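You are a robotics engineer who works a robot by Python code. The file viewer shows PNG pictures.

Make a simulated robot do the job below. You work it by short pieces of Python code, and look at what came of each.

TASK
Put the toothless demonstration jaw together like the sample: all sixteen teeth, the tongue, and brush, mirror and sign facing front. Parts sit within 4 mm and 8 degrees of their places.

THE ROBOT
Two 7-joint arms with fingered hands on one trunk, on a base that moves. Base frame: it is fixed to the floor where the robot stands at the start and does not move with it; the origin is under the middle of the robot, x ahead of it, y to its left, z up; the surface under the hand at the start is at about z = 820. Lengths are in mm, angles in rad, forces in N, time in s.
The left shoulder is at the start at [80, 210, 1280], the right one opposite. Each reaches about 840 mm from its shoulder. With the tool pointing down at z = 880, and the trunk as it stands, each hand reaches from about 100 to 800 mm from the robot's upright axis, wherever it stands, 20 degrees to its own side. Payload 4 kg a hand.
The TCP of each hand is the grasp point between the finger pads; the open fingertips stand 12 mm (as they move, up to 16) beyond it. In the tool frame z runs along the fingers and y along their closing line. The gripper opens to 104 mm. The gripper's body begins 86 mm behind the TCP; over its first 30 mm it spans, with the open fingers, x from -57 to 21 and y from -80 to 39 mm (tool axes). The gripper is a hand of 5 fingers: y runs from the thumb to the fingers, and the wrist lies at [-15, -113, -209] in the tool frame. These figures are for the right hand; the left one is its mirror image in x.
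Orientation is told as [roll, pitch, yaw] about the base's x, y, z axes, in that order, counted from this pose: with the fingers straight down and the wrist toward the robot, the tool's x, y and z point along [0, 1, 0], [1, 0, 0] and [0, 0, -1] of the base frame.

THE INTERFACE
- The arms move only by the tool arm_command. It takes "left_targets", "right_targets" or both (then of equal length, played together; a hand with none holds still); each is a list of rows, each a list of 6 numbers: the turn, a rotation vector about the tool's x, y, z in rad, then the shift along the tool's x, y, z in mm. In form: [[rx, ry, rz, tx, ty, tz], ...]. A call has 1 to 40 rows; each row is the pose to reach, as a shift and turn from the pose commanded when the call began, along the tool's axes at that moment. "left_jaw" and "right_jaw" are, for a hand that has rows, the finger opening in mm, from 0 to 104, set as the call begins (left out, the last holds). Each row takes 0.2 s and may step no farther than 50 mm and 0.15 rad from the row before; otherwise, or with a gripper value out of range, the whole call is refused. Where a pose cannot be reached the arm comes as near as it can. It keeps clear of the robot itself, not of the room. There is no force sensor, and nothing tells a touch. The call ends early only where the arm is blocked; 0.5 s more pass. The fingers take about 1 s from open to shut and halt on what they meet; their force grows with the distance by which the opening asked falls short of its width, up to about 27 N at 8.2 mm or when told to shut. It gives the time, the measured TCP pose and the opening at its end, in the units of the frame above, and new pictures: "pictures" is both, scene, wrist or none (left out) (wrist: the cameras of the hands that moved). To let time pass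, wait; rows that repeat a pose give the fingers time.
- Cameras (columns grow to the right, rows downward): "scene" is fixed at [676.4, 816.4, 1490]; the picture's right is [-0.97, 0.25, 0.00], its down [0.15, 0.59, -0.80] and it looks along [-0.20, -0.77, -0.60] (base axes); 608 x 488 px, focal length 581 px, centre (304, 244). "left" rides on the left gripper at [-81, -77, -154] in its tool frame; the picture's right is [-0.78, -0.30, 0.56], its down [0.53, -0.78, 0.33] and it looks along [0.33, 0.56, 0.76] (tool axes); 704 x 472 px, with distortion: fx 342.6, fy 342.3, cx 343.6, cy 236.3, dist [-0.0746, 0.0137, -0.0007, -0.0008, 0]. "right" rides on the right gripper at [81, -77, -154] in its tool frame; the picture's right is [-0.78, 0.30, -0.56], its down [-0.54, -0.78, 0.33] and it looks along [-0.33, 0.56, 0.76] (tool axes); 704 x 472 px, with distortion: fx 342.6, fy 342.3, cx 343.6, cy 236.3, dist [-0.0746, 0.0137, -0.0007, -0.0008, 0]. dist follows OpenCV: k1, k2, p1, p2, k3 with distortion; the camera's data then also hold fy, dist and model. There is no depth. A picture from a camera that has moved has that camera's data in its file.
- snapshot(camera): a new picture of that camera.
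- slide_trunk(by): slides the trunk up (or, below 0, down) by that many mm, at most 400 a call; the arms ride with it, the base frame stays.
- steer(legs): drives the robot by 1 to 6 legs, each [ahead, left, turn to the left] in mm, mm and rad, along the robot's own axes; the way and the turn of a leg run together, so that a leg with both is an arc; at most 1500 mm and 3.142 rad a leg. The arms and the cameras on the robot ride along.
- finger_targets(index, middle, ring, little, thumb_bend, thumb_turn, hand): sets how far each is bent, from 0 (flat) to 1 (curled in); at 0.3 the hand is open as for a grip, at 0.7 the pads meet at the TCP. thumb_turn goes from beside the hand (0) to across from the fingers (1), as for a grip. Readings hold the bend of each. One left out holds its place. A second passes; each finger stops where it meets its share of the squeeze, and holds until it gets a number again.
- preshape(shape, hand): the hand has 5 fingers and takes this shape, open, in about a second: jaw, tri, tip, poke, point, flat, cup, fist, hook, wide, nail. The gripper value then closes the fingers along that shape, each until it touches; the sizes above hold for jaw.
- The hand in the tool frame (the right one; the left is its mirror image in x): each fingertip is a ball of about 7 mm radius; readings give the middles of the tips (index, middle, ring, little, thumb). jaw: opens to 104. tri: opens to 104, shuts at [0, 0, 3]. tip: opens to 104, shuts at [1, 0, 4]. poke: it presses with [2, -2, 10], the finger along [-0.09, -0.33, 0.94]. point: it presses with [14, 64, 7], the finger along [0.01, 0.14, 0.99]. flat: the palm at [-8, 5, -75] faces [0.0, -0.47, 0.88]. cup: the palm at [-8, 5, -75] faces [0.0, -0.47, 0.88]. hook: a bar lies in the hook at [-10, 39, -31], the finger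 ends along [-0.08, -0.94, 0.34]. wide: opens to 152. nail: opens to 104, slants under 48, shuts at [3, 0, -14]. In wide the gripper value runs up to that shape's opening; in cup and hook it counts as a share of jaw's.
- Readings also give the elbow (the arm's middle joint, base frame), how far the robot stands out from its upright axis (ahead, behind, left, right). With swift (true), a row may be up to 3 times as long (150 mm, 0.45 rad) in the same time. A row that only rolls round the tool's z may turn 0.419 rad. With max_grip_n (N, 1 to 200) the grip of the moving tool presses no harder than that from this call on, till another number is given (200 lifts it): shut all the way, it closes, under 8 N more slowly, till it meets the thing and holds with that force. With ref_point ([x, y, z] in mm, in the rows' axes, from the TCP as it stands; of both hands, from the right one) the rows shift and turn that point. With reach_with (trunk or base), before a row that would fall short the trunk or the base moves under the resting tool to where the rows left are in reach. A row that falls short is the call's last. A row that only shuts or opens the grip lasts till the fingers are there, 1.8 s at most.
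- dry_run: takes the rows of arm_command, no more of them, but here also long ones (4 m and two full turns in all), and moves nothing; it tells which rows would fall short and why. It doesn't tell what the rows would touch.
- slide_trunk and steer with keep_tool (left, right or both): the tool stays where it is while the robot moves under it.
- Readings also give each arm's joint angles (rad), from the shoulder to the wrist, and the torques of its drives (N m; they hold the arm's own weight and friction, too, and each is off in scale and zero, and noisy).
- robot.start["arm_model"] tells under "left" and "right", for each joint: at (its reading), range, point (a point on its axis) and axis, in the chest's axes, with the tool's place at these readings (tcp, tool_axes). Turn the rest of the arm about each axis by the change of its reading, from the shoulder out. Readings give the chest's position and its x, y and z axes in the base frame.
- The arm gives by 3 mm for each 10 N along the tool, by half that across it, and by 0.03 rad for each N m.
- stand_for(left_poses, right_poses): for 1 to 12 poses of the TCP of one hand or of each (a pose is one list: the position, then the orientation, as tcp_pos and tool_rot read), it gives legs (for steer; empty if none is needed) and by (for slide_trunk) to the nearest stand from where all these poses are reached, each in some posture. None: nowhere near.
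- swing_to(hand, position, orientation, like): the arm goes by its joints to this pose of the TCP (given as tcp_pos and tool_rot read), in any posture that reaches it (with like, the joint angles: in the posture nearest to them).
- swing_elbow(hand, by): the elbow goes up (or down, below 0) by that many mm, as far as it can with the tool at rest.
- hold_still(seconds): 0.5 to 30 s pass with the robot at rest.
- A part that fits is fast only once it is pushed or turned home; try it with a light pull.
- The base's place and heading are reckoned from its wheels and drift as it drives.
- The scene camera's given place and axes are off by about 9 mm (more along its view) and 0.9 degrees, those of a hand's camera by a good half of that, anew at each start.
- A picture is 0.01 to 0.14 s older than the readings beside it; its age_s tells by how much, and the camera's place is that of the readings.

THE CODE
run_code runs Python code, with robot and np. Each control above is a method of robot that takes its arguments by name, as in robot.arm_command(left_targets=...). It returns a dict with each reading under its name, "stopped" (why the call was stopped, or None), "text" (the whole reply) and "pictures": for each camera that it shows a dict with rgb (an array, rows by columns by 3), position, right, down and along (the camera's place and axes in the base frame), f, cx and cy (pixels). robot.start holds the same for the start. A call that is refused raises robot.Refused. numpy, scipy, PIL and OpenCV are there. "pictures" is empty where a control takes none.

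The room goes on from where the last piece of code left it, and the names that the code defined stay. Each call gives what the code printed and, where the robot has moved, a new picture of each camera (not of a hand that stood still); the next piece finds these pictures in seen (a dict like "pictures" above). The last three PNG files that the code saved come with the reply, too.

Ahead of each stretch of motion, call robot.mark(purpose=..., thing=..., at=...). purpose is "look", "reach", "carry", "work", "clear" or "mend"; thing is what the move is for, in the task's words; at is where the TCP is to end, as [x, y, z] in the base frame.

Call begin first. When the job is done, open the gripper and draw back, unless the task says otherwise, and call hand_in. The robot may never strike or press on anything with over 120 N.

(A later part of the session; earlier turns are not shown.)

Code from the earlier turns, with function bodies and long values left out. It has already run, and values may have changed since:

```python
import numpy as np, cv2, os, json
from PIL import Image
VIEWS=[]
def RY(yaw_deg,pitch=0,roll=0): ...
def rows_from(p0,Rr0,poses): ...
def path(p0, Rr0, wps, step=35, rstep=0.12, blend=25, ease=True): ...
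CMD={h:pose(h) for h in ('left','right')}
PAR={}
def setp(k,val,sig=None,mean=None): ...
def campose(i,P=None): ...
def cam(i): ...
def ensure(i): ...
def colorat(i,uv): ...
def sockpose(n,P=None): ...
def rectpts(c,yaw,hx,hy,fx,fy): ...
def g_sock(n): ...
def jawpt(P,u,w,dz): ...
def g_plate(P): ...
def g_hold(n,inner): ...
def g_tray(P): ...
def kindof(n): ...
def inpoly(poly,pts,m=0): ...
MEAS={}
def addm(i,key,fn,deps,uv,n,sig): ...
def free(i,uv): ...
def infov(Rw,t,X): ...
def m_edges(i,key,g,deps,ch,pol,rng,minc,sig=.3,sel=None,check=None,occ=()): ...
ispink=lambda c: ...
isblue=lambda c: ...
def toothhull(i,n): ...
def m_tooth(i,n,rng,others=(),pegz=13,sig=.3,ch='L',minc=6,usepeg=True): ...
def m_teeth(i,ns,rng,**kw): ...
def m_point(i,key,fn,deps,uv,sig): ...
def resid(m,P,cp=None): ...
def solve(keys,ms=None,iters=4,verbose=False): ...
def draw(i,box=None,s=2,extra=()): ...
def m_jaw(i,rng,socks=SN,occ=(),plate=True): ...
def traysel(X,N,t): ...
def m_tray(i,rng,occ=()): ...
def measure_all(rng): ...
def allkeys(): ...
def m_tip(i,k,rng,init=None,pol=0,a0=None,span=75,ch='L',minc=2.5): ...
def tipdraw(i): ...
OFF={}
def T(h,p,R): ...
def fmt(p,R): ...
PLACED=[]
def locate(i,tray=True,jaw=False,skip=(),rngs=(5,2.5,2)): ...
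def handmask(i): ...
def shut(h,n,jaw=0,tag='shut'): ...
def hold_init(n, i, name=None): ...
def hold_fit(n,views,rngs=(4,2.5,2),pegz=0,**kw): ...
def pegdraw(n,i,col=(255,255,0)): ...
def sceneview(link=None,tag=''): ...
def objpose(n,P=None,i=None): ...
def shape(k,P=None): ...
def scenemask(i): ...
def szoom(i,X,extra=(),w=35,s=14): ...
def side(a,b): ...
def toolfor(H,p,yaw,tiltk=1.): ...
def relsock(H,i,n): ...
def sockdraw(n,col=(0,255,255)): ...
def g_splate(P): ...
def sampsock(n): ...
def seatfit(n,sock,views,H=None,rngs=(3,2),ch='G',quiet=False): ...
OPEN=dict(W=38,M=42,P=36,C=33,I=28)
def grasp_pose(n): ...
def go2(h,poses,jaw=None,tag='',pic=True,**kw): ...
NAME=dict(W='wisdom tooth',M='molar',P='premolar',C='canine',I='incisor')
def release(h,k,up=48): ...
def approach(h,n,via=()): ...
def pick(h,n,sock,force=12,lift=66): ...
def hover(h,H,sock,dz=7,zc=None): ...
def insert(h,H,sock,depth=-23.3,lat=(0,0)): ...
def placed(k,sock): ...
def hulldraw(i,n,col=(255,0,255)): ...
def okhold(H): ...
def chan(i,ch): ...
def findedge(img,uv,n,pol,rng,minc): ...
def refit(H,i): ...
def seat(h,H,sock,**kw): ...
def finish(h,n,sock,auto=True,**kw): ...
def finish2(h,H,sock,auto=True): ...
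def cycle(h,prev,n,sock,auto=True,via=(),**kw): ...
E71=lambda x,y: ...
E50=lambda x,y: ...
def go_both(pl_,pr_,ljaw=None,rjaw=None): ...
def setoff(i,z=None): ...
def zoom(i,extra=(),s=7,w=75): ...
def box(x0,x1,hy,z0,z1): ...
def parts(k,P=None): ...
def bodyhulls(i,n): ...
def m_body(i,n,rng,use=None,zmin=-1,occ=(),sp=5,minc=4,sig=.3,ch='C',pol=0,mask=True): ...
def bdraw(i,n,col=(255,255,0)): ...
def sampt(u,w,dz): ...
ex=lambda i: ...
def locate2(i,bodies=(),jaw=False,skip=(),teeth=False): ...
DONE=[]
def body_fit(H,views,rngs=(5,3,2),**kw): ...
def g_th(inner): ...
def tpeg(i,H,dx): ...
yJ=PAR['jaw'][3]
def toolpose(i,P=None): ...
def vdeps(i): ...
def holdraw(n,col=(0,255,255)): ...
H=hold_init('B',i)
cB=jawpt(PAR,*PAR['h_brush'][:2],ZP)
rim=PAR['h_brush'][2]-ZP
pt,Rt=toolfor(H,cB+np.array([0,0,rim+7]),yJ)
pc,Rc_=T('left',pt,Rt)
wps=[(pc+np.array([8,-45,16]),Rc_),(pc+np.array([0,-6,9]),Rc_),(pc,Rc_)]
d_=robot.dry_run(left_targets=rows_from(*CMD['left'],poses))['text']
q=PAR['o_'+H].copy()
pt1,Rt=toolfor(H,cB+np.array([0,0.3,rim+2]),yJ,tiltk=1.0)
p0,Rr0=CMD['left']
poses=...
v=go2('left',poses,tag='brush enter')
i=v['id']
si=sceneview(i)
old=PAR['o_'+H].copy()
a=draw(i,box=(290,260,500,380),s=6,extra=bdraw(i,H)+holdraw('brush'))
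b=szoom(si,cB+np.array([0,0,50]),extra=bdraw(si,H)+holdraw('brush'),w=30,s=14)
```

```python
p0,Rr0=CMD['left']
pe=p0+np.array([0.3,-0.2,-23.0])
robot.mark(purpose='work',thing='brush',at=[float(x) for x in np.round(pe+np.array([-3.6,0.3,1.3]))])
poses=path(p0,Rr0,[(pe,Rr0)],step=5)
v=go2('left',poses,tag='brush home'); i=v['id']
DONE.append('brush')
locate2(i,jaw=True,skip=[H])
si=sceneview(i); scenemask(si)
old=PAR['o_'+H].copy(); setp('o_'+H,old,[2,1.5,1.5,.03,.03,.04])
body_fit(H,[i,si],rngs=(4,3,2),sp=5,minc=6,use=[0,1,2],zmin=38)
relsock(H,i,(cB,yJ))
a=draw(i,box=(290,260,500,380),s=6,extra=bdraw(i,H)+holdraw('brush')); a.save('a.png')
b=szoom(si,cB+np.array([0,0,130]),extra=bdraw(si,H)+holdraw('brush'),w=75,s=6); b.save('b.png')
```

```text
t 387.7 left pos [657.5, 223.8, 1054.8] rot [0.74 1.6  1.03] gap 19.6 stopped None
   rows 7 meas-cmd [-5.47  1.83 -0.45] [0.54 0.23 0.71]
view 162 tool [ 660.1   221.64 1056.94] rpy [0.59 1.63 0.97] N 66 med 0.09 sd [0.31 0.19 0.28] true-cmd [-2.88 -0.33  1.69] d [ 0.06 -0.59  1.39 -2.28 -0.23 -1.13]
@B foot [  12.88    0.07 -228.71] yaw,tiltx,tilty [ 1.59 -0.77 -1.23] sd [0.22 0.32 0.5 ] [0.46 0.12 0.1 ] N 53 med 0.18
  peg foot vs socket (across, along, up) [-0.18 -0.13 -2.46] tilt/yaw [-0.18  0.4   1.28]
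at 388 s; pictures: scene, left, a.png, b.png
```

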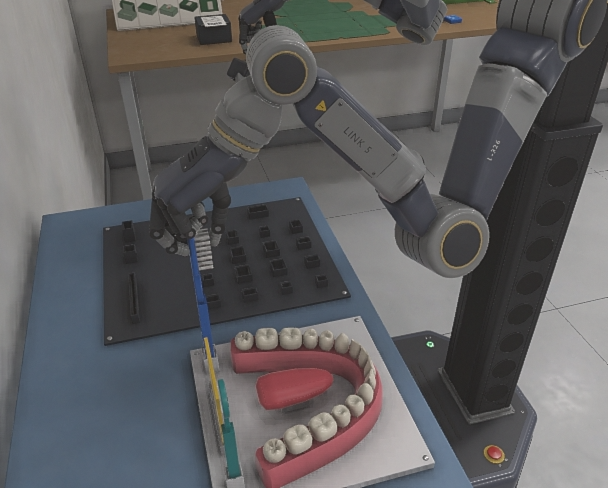

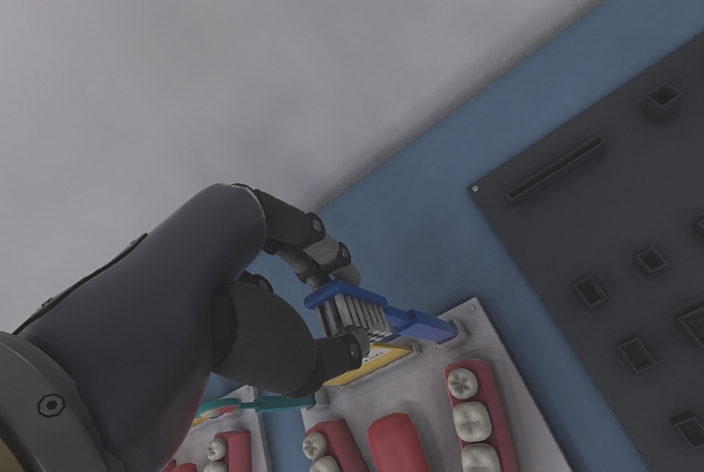

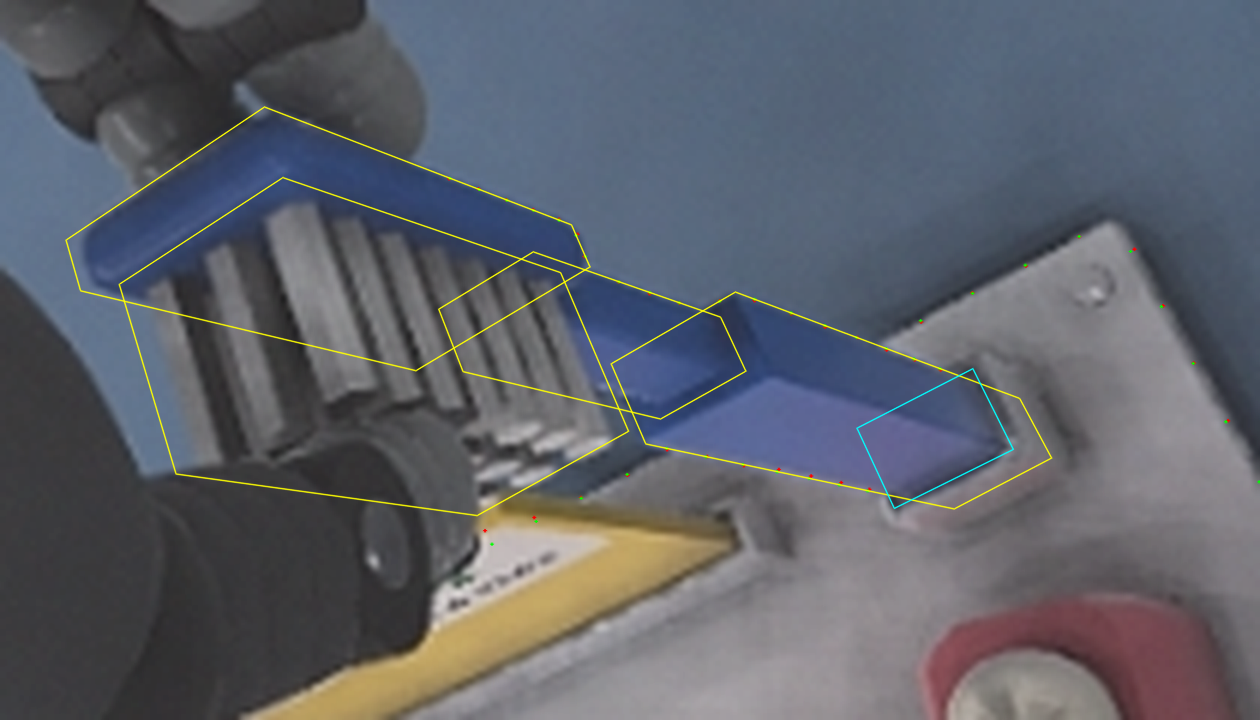

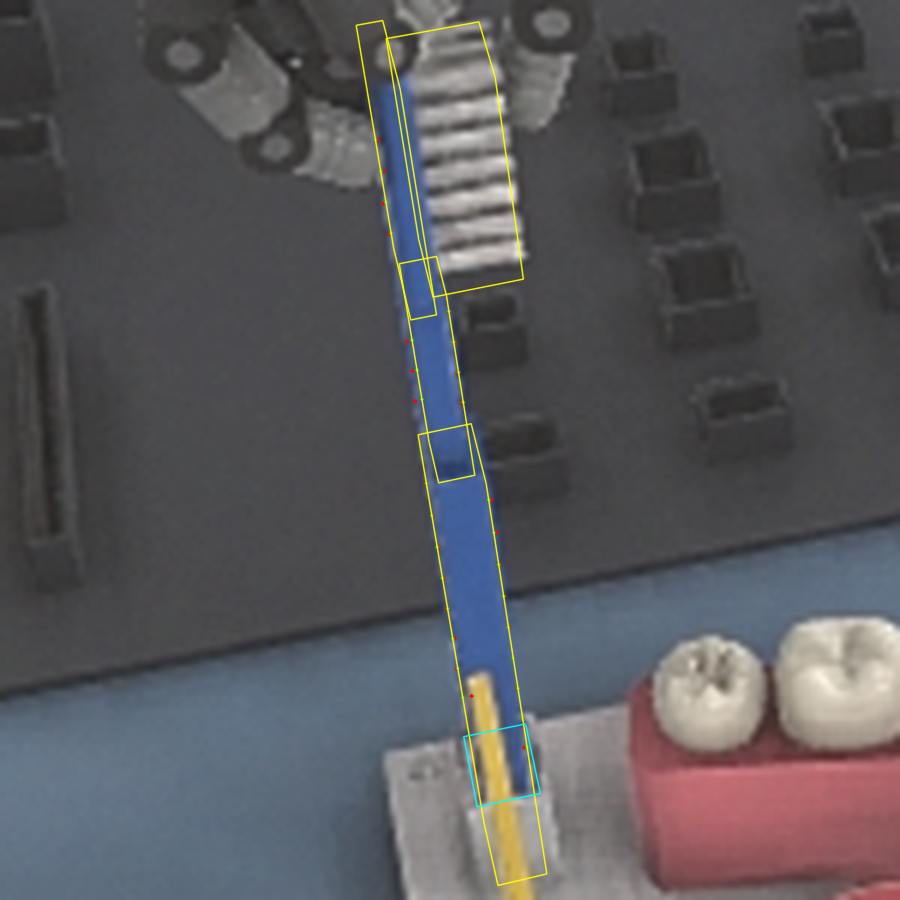

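```python
p0,Rr0=CMD['left']
poses=[(p0+np.array([0,0,-1.1]),Rr0),(p0+np.array([0,0,-2.2]),Rr0)]
v=go2('left',poses,tag='brush press'); i=v['id']
locate2(i,jaw=True,skip=[H])
si=sceneview(i); scenemask(si)
old=PAR['o_'+H].copy(); setp('o_'+H,old,[2,1.5,1.5,.03,.03,.04])
body_fit(H,[i,si],rngs=(4,3,2),sp=5,minc=6,use=[0,1,2],zmin=38)
relsock(H,i,(cB,yJ))
print(VIEWS[i].keys())
a=draw(i,box=(290,260,500,380),s=6,extra=bdraw(i,H)+holdraw('brush')); a.save('a.png')
```

```text
t 388.5 left pos [657.3, 223.5, 1054.4] rot [0.69 1.55 0.97] gap 20.1 stopped None
   rows 2 meas-cmd [-5.67  1.53  1.35] [0.49 0.17 0.66]
view 164 tool [ 659.8   221.37 1056.7 ] rpy [0.54 1.5  0.99] N 66 med 0.11 sd [0.31 0.19 0.28] true-cmd [-3.18 -0.6   3.66] d [-0.52 -0.59  1.49 -1.77  0.57  0.33]
@B foot [  12.6     0.63 -228.93] yaw,tiltx,tilty [ 1.55 -0.7  -1.11] sd [0.22 0.31 0.5 ] [0.46 0.12 0.1 ] N 53 med 0.14
  peg foot vs socket (across, along, up) [-0.28 -0.02 -2.89] tilt/yaw [-0.15  0.4   1.27]
dict_keys(['cam', 'c', 'tag', 'id', 'p', 'R', 'tips', 'gap', 'cmd', 'pp', 'ch_B', 'hm2', 'ch_R', 'chC'])
at 389 s; pictures: scene, a.png
```

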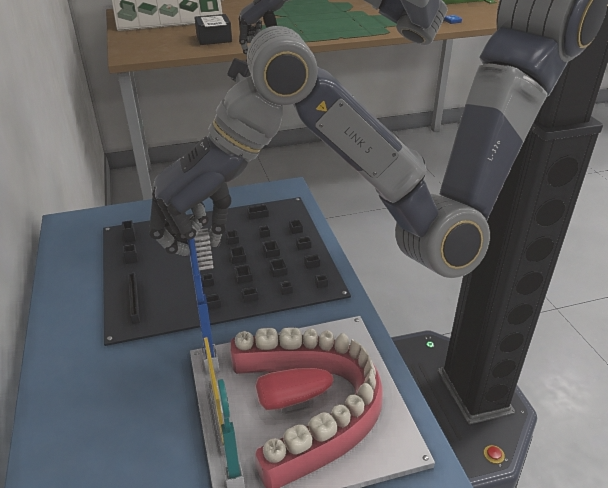

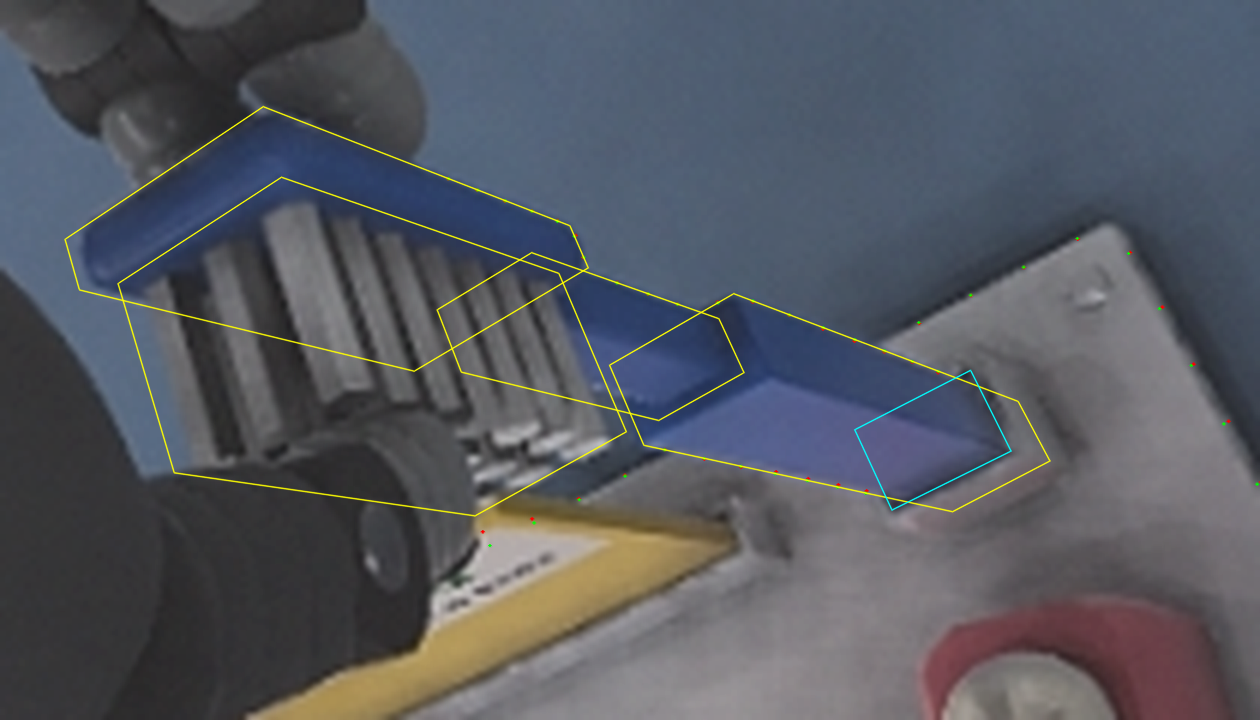

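```python
OPEN['B']=48; NAME['B']='brush'
r_=release('left','B',up=50)
i=max(k for k,v in (VIEWS.items() if isinstance(VIEWS,dict) else enumerate(VIEWS)) if v['cam']=='left')
locate2(i,jaw=True)
si=sceneview(i); scenemask(si)
setp('o_Bj',np.r_[cB,yJ,0,0],[2,2,2,.05,.04,.05])
body_fit('Bj',[i,si],rngs=(8,5,3,2),sp=5,minc=6,zmin=38,use=[0,1,2])
print(cB,np.degrees(yJ))
a=draw(i,s=2,extra=bdraw(i,'Bj')+holdraw('brush')); a.save('a.png')
b=szoom(si,cB+np.array([0,0,140]),extra=bdraw(si,'Bj')+holdraw('brush'),w=85,s=6); b.save('b.png')
```

```text
t 391.3 left pos [657.1, 222.7, 1104.5] rot [0.69 1.55 0.92] gap 48.0 stopped None
   rows 7 meas-cmd [-5.87  0.73  1.45] [0.49 0.17 0.6 ]
view 166 tool [ 659.89  221.33 1105.16] rpy [0.54 1.54 0.87] N 69 med 0.10 sd [0.35 0.24 0.31] true-cmd [-3.08 -0.64  2.12] d [ 0.25 -0.89  0.7  -2.02  0.27 -0.79]
Bj foot [666.16 223.66 824.88] yaw,tiltx,tilty [ 2.27 -0.84 -1.46] sd [0.18 0.41 0.48] [0.34 0.14 0.07] N 56 med 0.16
[666.63 224.31 830.43] 1.272917636293652
at 391 s; pictures: scene, left, a.png, b.png
```

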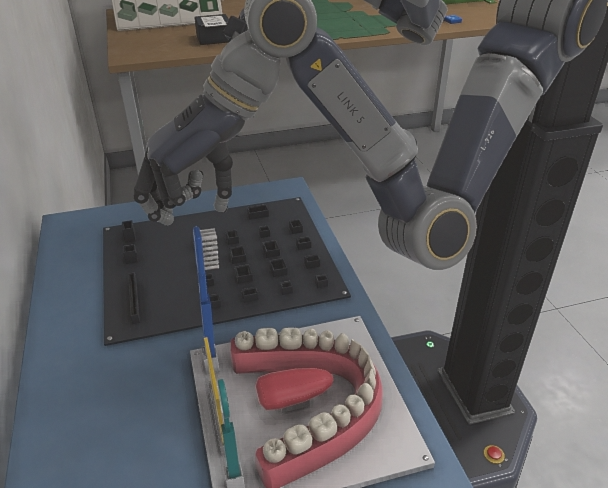

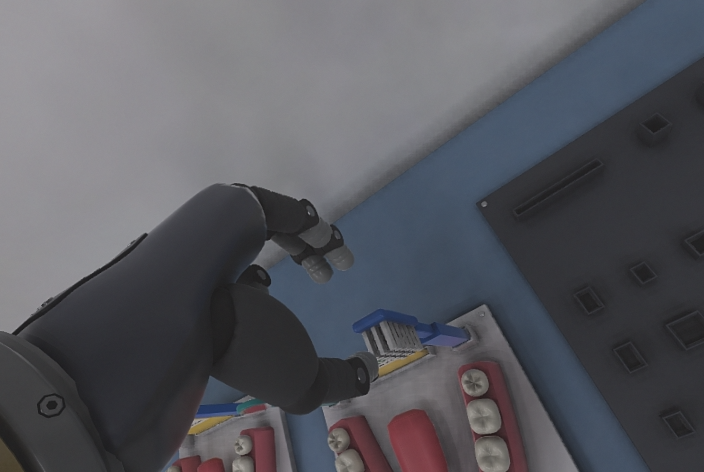

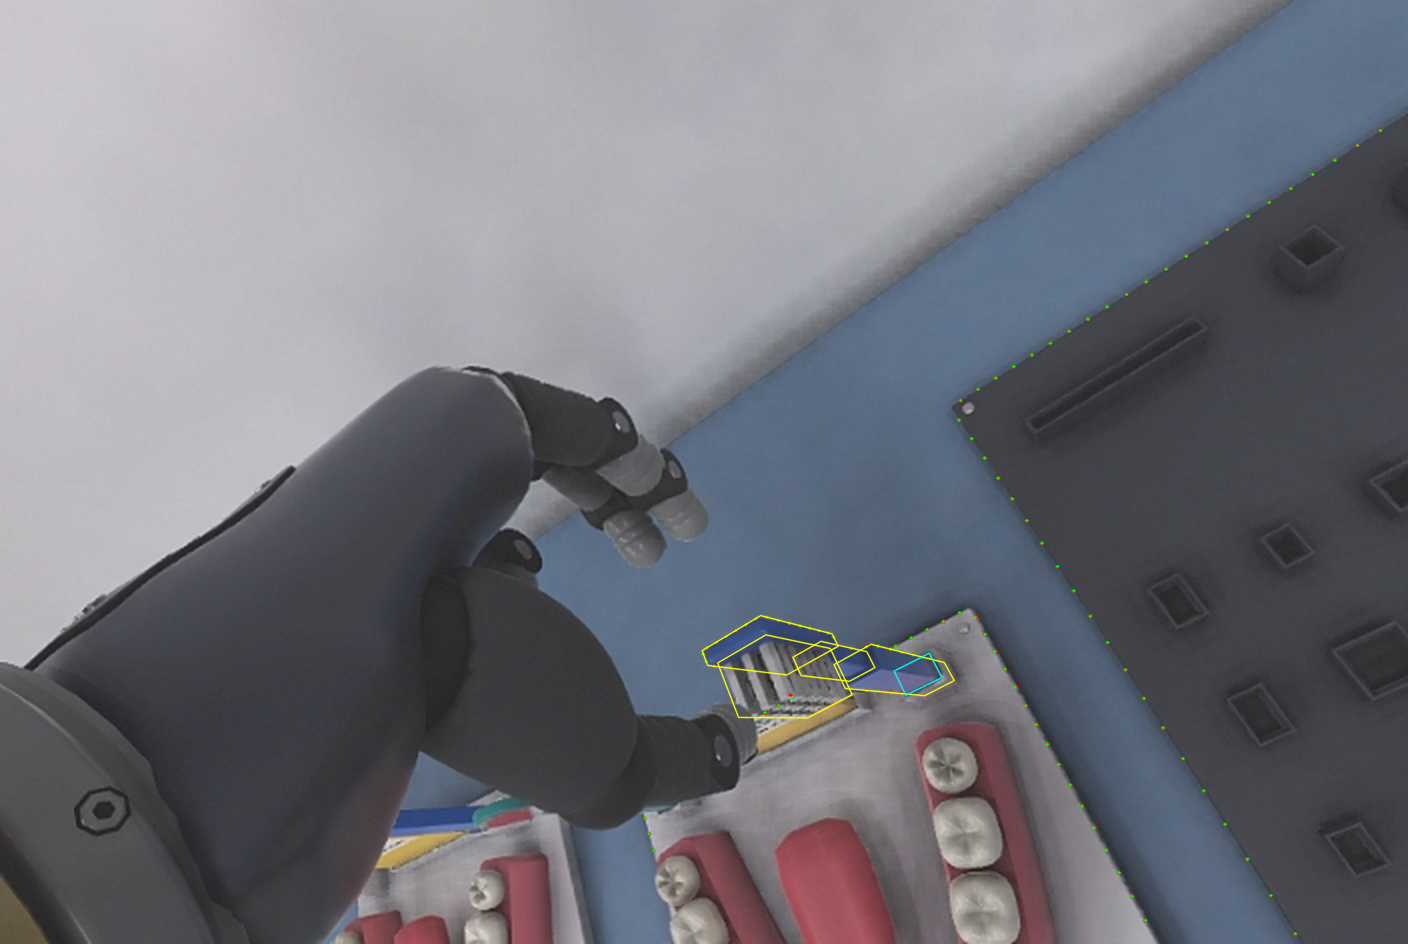

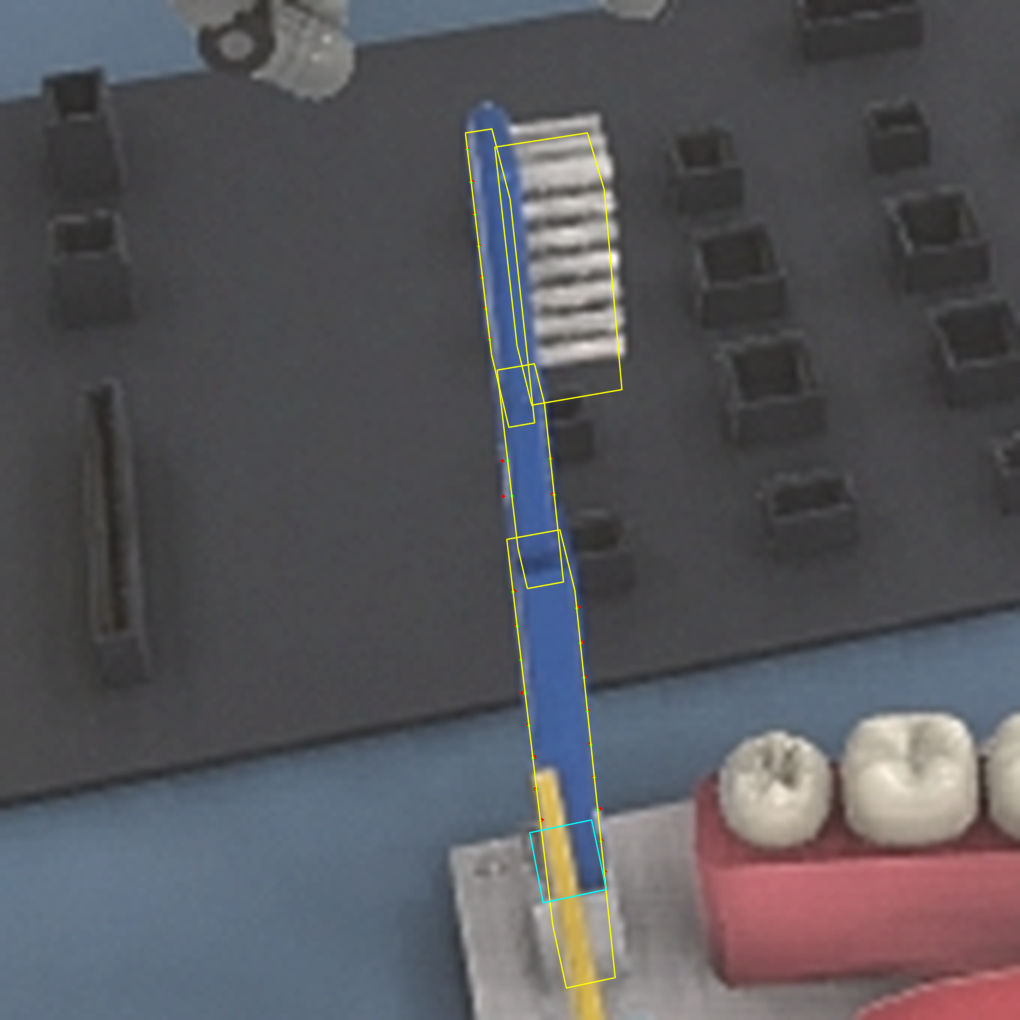

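```python
p0,Rr0=CMD['left']
pe=np.array([440.,300.,1130.])
poses=path(p0,Rr0,[(p0+np.array([-20,5,22]),Rr0),(pe,RY(0))],step=40,blend=15)
d_=robot.dry_run(left_targets=rows_from(*CMD['left'],poses))['text']; print(d_)
if 'every row is in reach' in d_:
    robot.mark(purpose='clear',thing='brush',at=[float(x) for x in pe])
    v=go2('left',poses,tag='clear'); i=v['id']
    locate2(i,jaw=True)
    si=sceneview(i); scenemask(si)
```

```text
every row is in reach
left fingertips at the last pose, as now bent (base frame): [[465.0, 291.0, 1127.0], [465.0, 308.0, 1127.0], [427.0, 325.0, 1187.0], [426.0, 336.0, 1193.0], [402.0, 300.0, 1128.0]]
t 393.6 left pos [435.1, 297.8, 1130.0] rot [0.29 0.   0.4 ] gap 48.0 stopped None
   rows 9 meas-cmd [-4.9 -2.2  0. ] [0.29 0.   0.4 ]
view 168 tool [ 437.19  297.55 1130.56] rpy [0.32 0.16 0.24] N 115 med 0.10 sd [0.24 0.28 0.24] true-cmd [-2.81 -2.45  0.56] d [-0.01 -0.   -0.02  0.18  2.04 -2.56]
at 394 s; pictures: scene, left
```

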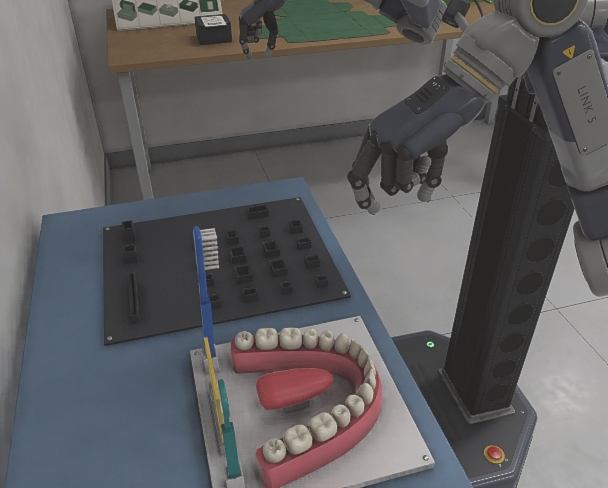

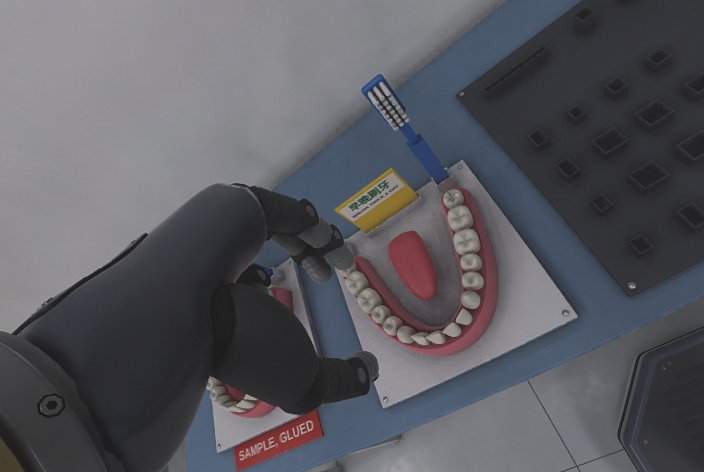

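```python
setp('o_Bj',np.r_[cB,yJ,0,-0.025],[2,2,2,.05,.04,.05])
for rng in (4,3,2):
    for j in (166,168,si): m_body(j,'Bj',rng,sp=3,minc=6,zmin=38,use=[0,1,2])
    sd,med,N=solve(['o_Bj'],[MEAS[(j,'Bj')] for j in (168,si)],iters=2)
q=PAR['o_Bj']; print('brush foot-holder',q[:3]-cB,np.degrees(q[3:]-[yJ,0,0]),med,N,sd['o_Bj'])
ex=bdraw(i,'Bj')+bdraw(i,'Sj')+bdraw(i,'Rj')
for m in PLACED: ex+=hulldraw(i,m)
a=draw(i,box=(300,60,600,400),s=3,extra=ex); a.save('a.png')
ex=bdraw(si,'Bj')+bdraw(si,'Sj')+bdraw(si,'Rj')
for m in PLACED: ex+=hulldraw(si,m)
b=draw(si,box=(170,215,450,488),s=4,extra=ex); b.save('b.png')
c=Image.fromarray(seen['left']['rgb'] if 'left' in seen else VIEWS[i]['c']['rgb']).crop((300,60,600,400)).resize((1050,1190),Image.LANCZOS); c.save('c.png')
print(len(PLACED),PLACED)
```

```text
brush foot-holder [-0.41  0.22 -2.22] [ 1.22  0.07 -1.54] 0.1616804425547338 104 [0.15 0.16 0.17 0.01 0.   0.  ]
16 ['WR8', 'MR7', 'MR6', 'PR5', 'PR4', 'CR3', 'IR2', 'IR1', 'IL1', 'IL2', 'WL8', 'ML7', 'ML6', 'PL5', 'PL4', 'CL3']
at 394 s; pictures: a.png, b.png, c.png
```

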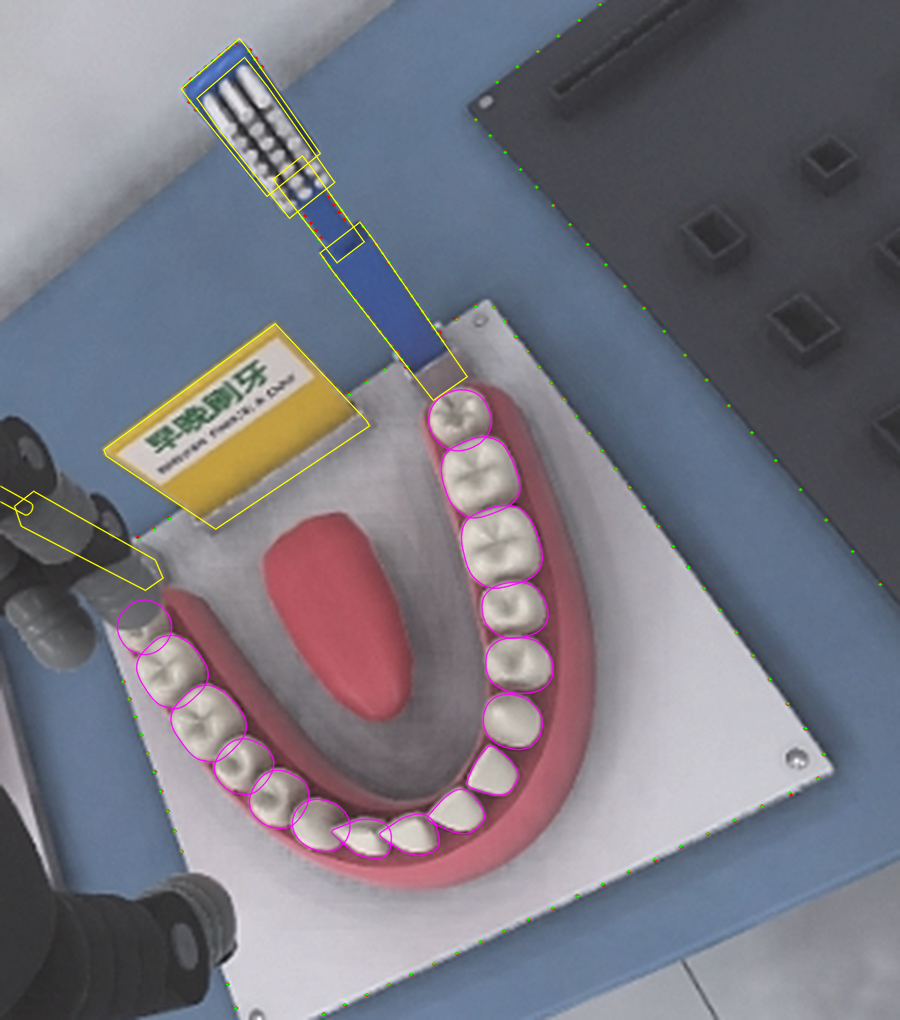

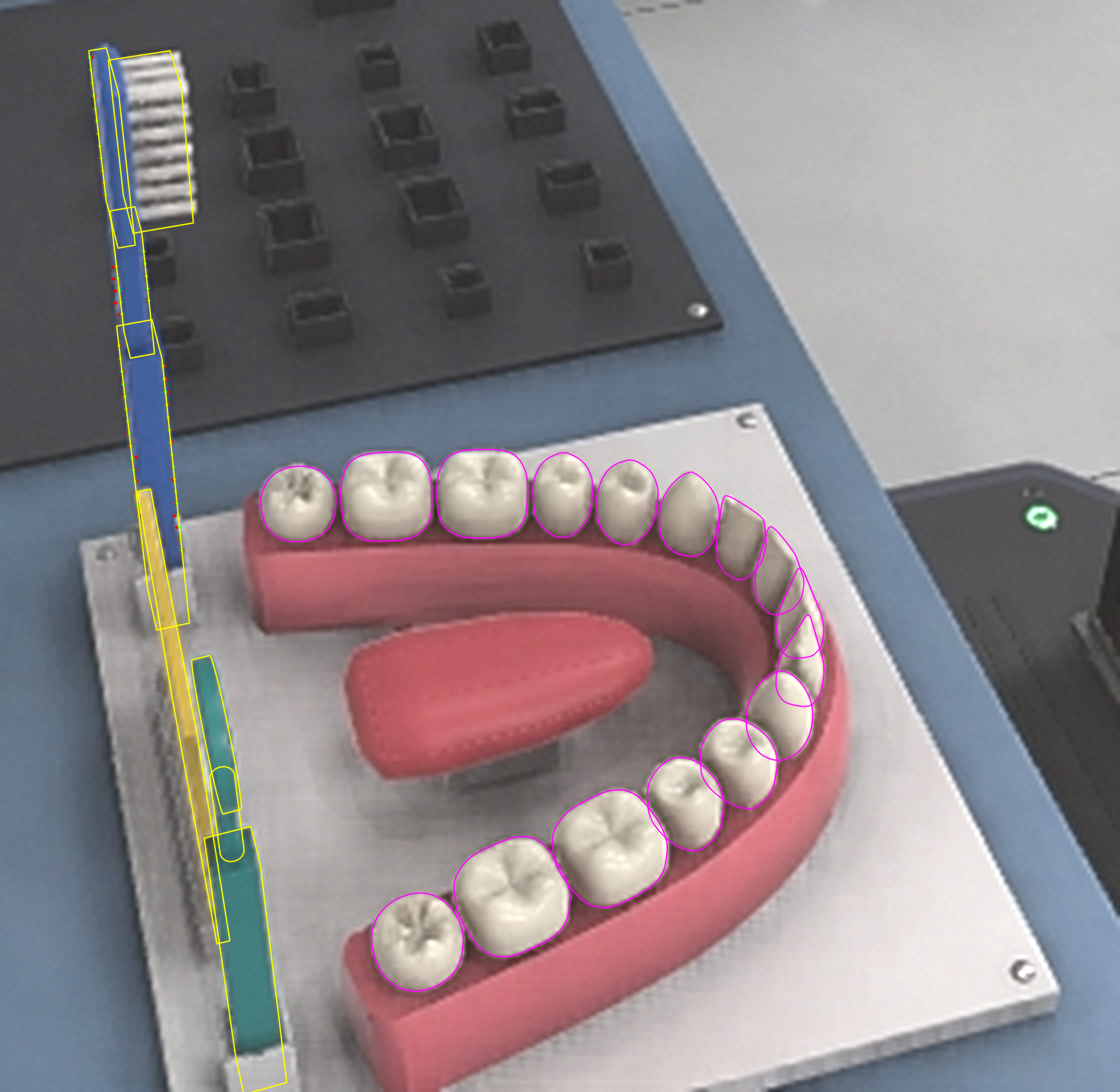

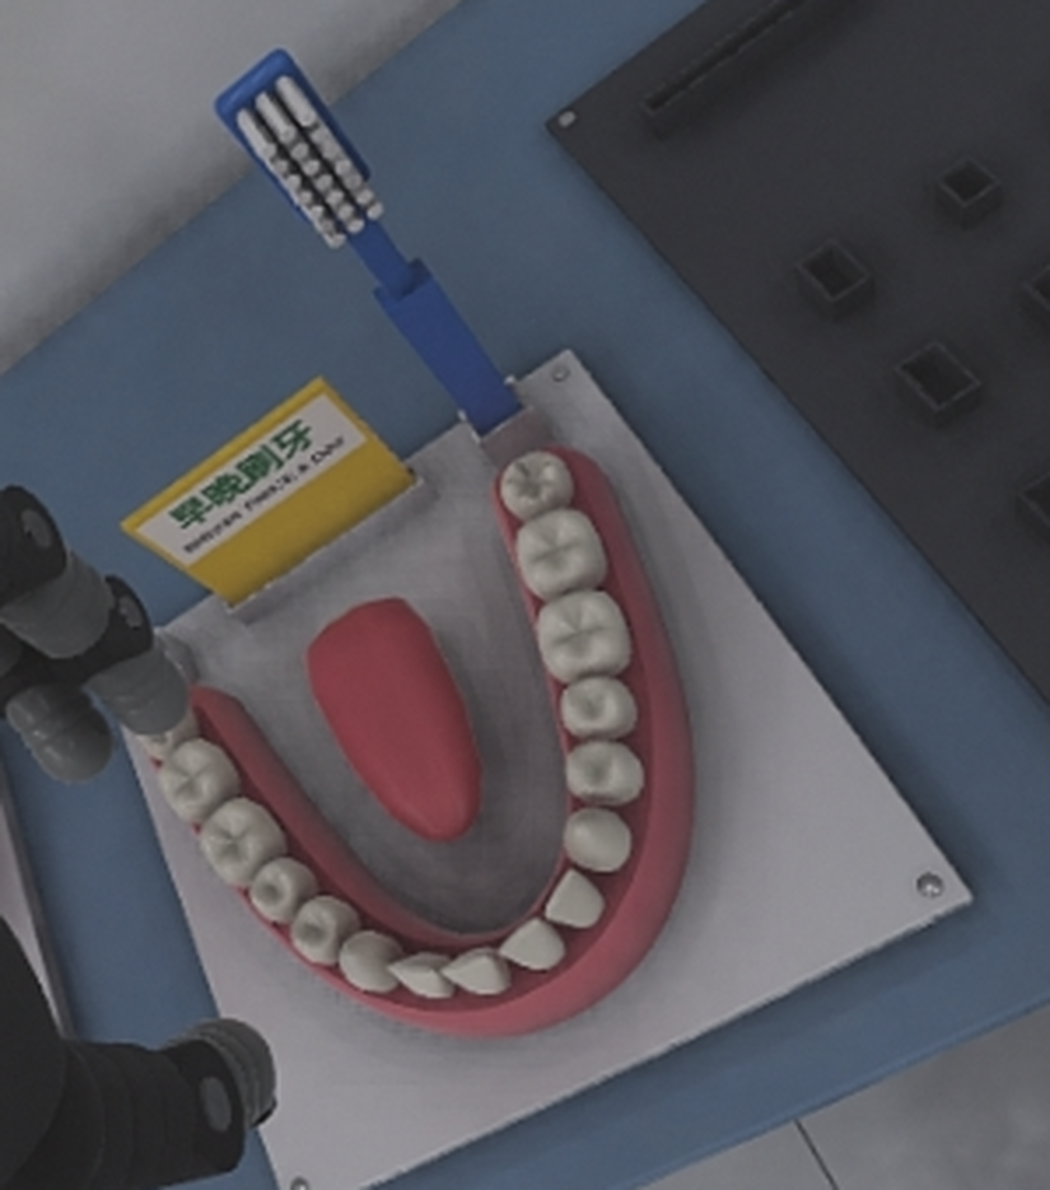

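```python
sx,sy,sth=PAR['samp']; u,w=PAR['h_brush'][:2]
cBs=np.array([sx+u*np.cos(sth)-w*np.sin(sth), sy+u*np.sin(sth)+w*np.cos(sth), cB[2]])
setp('o_Bs',np.r_[cBs,sth,0,0],[2,2,3,.05,.04,.05])
items=VIEWS.items() if isinstance(VIEWS,dict) else enumerate(VIEWS)
good=[]
for j,vv in list(items):
    if vv['cam']!='left' or 'v%d'%j not in PAR: continue
    try:
        m_body(j,'Bs',4,sp=4,minc=6,zmin=38,use=[0,1,2])
    except Exception as e: continue
    if (j,'Bs') in MEAS:
        m=MEAS[(j,'Bs')]
        n=max(len(x) for x in m.values() if hasattr(x,'__len__') and not isinstance(x,str)) if isinstance(m,dict) else 0
        good.append((j,vv['tag'],n))
print(good)
```

```text
[(5, 'jaw on way', 59), (6, 'sample', 31), (98, 'pre P2', 4), (99, 'shut', 6), (100, 'lift P2', 5), (133, 'released', 5), (140, 'mirror hover', 5), (142, 'mirror enter', 8), (144, 'mirror home', 8), (146, 'released', 6), (156, 'brush hover', 14), (158, 'brush rim', 13), (160, 'brush enter', 10), (162, 'brush home', 5), (164, 'brush press', 6), (166, 'released', 16)]
at 394 s; pictures: none, as the robot has not moved
```

```python
for rng in (4,3,2):
    for j in (5,6): m_body(j,'Bs',rng,sp=3,minc=6,zmin=38,use=[0,1,2])
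    sd,med,N=solve(['o_Bs'],[MEAS[(j,'Bs')] for j in (5,6)],iters=2)
q=PAR['o_Bs']; print('sample brush foot-holder',q[:3]-cBs,np.degrees(q[3:]-[sth,0,0]),med,N,sd['o_Bs'])
a=draw(5,s=2,extra=bdraw(5,'Bs')); a.save('a.png')
b=draw(6,s=2,extra=bdraw(6,'Bs')); b.save('b.png')
```

```text
sample brush foot-holder [ 0.25 -0.11 -1.43] [-3.58  0.33 -0.22] 0.1288107987524023 125 [0.22 0.11 0.16 0.01 0.   0.  ]
at 394 s; pictures: a.png, b.png
```

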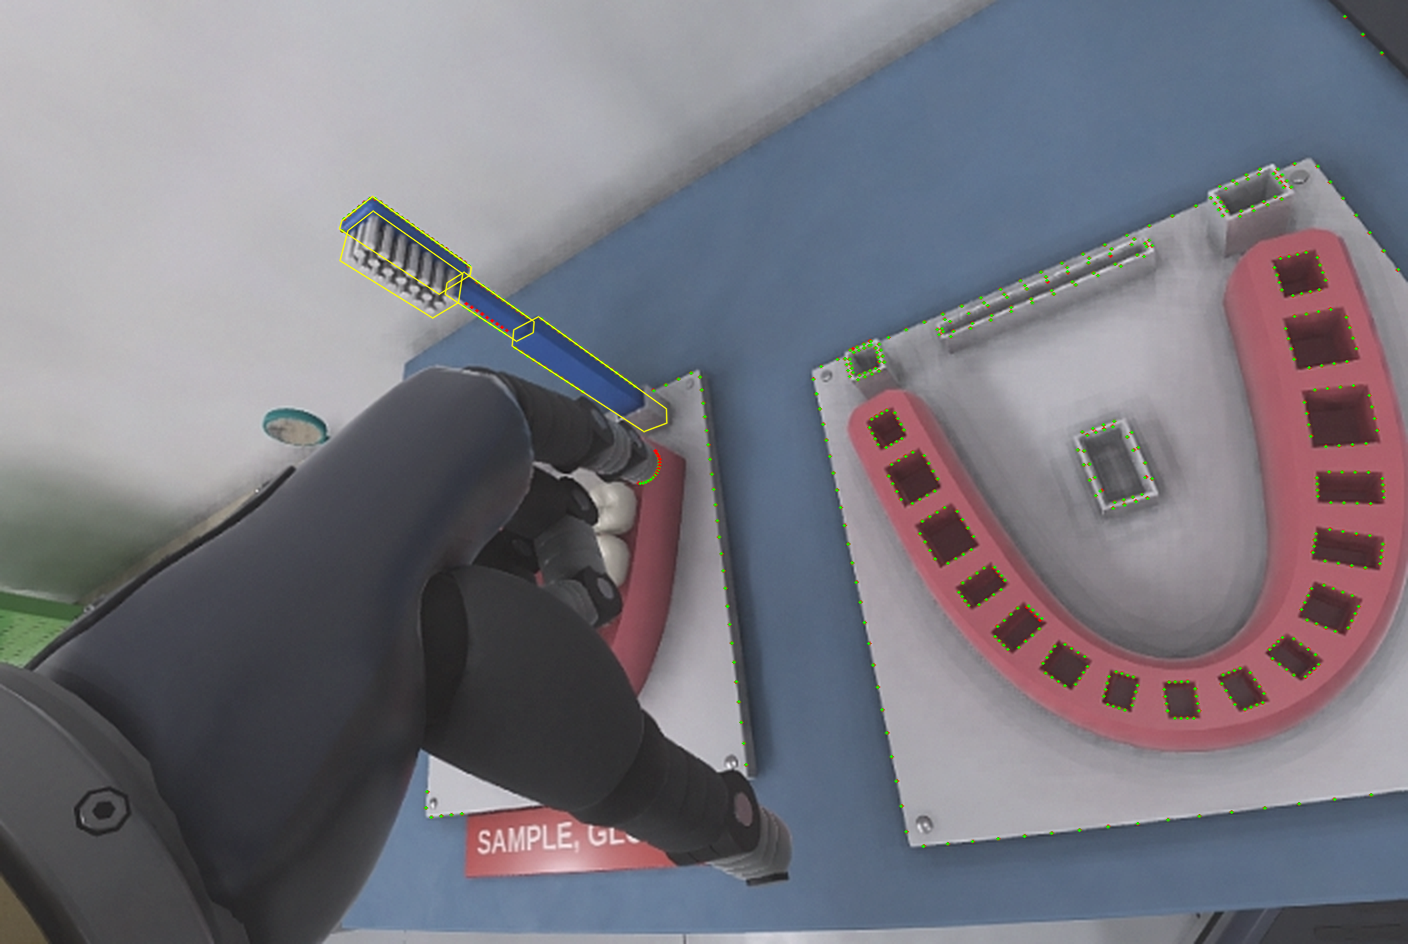

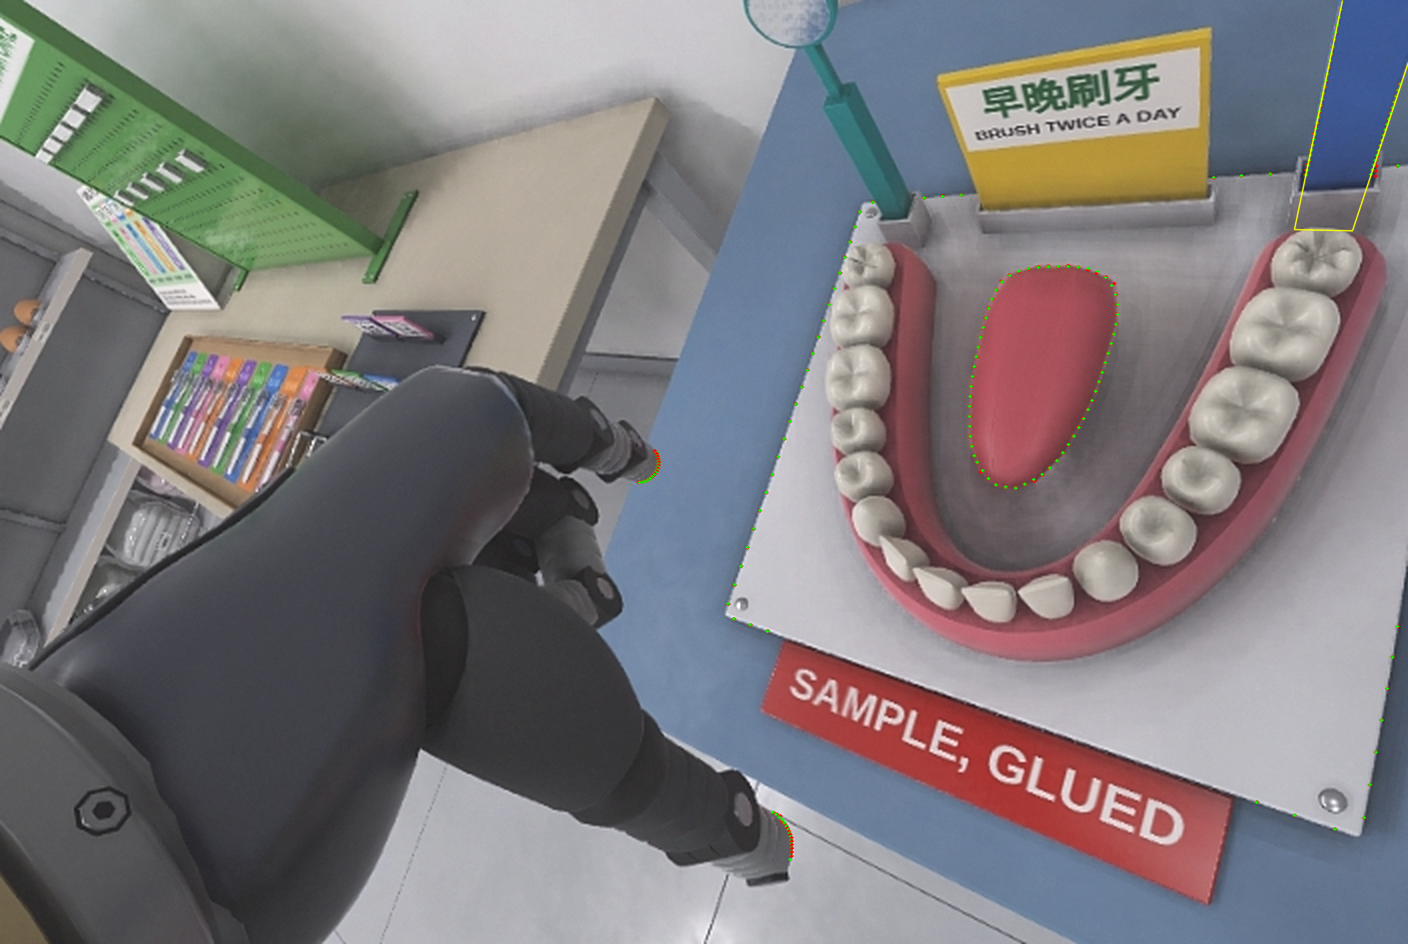

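Request:
hand_in()

```text
Handed in.
```

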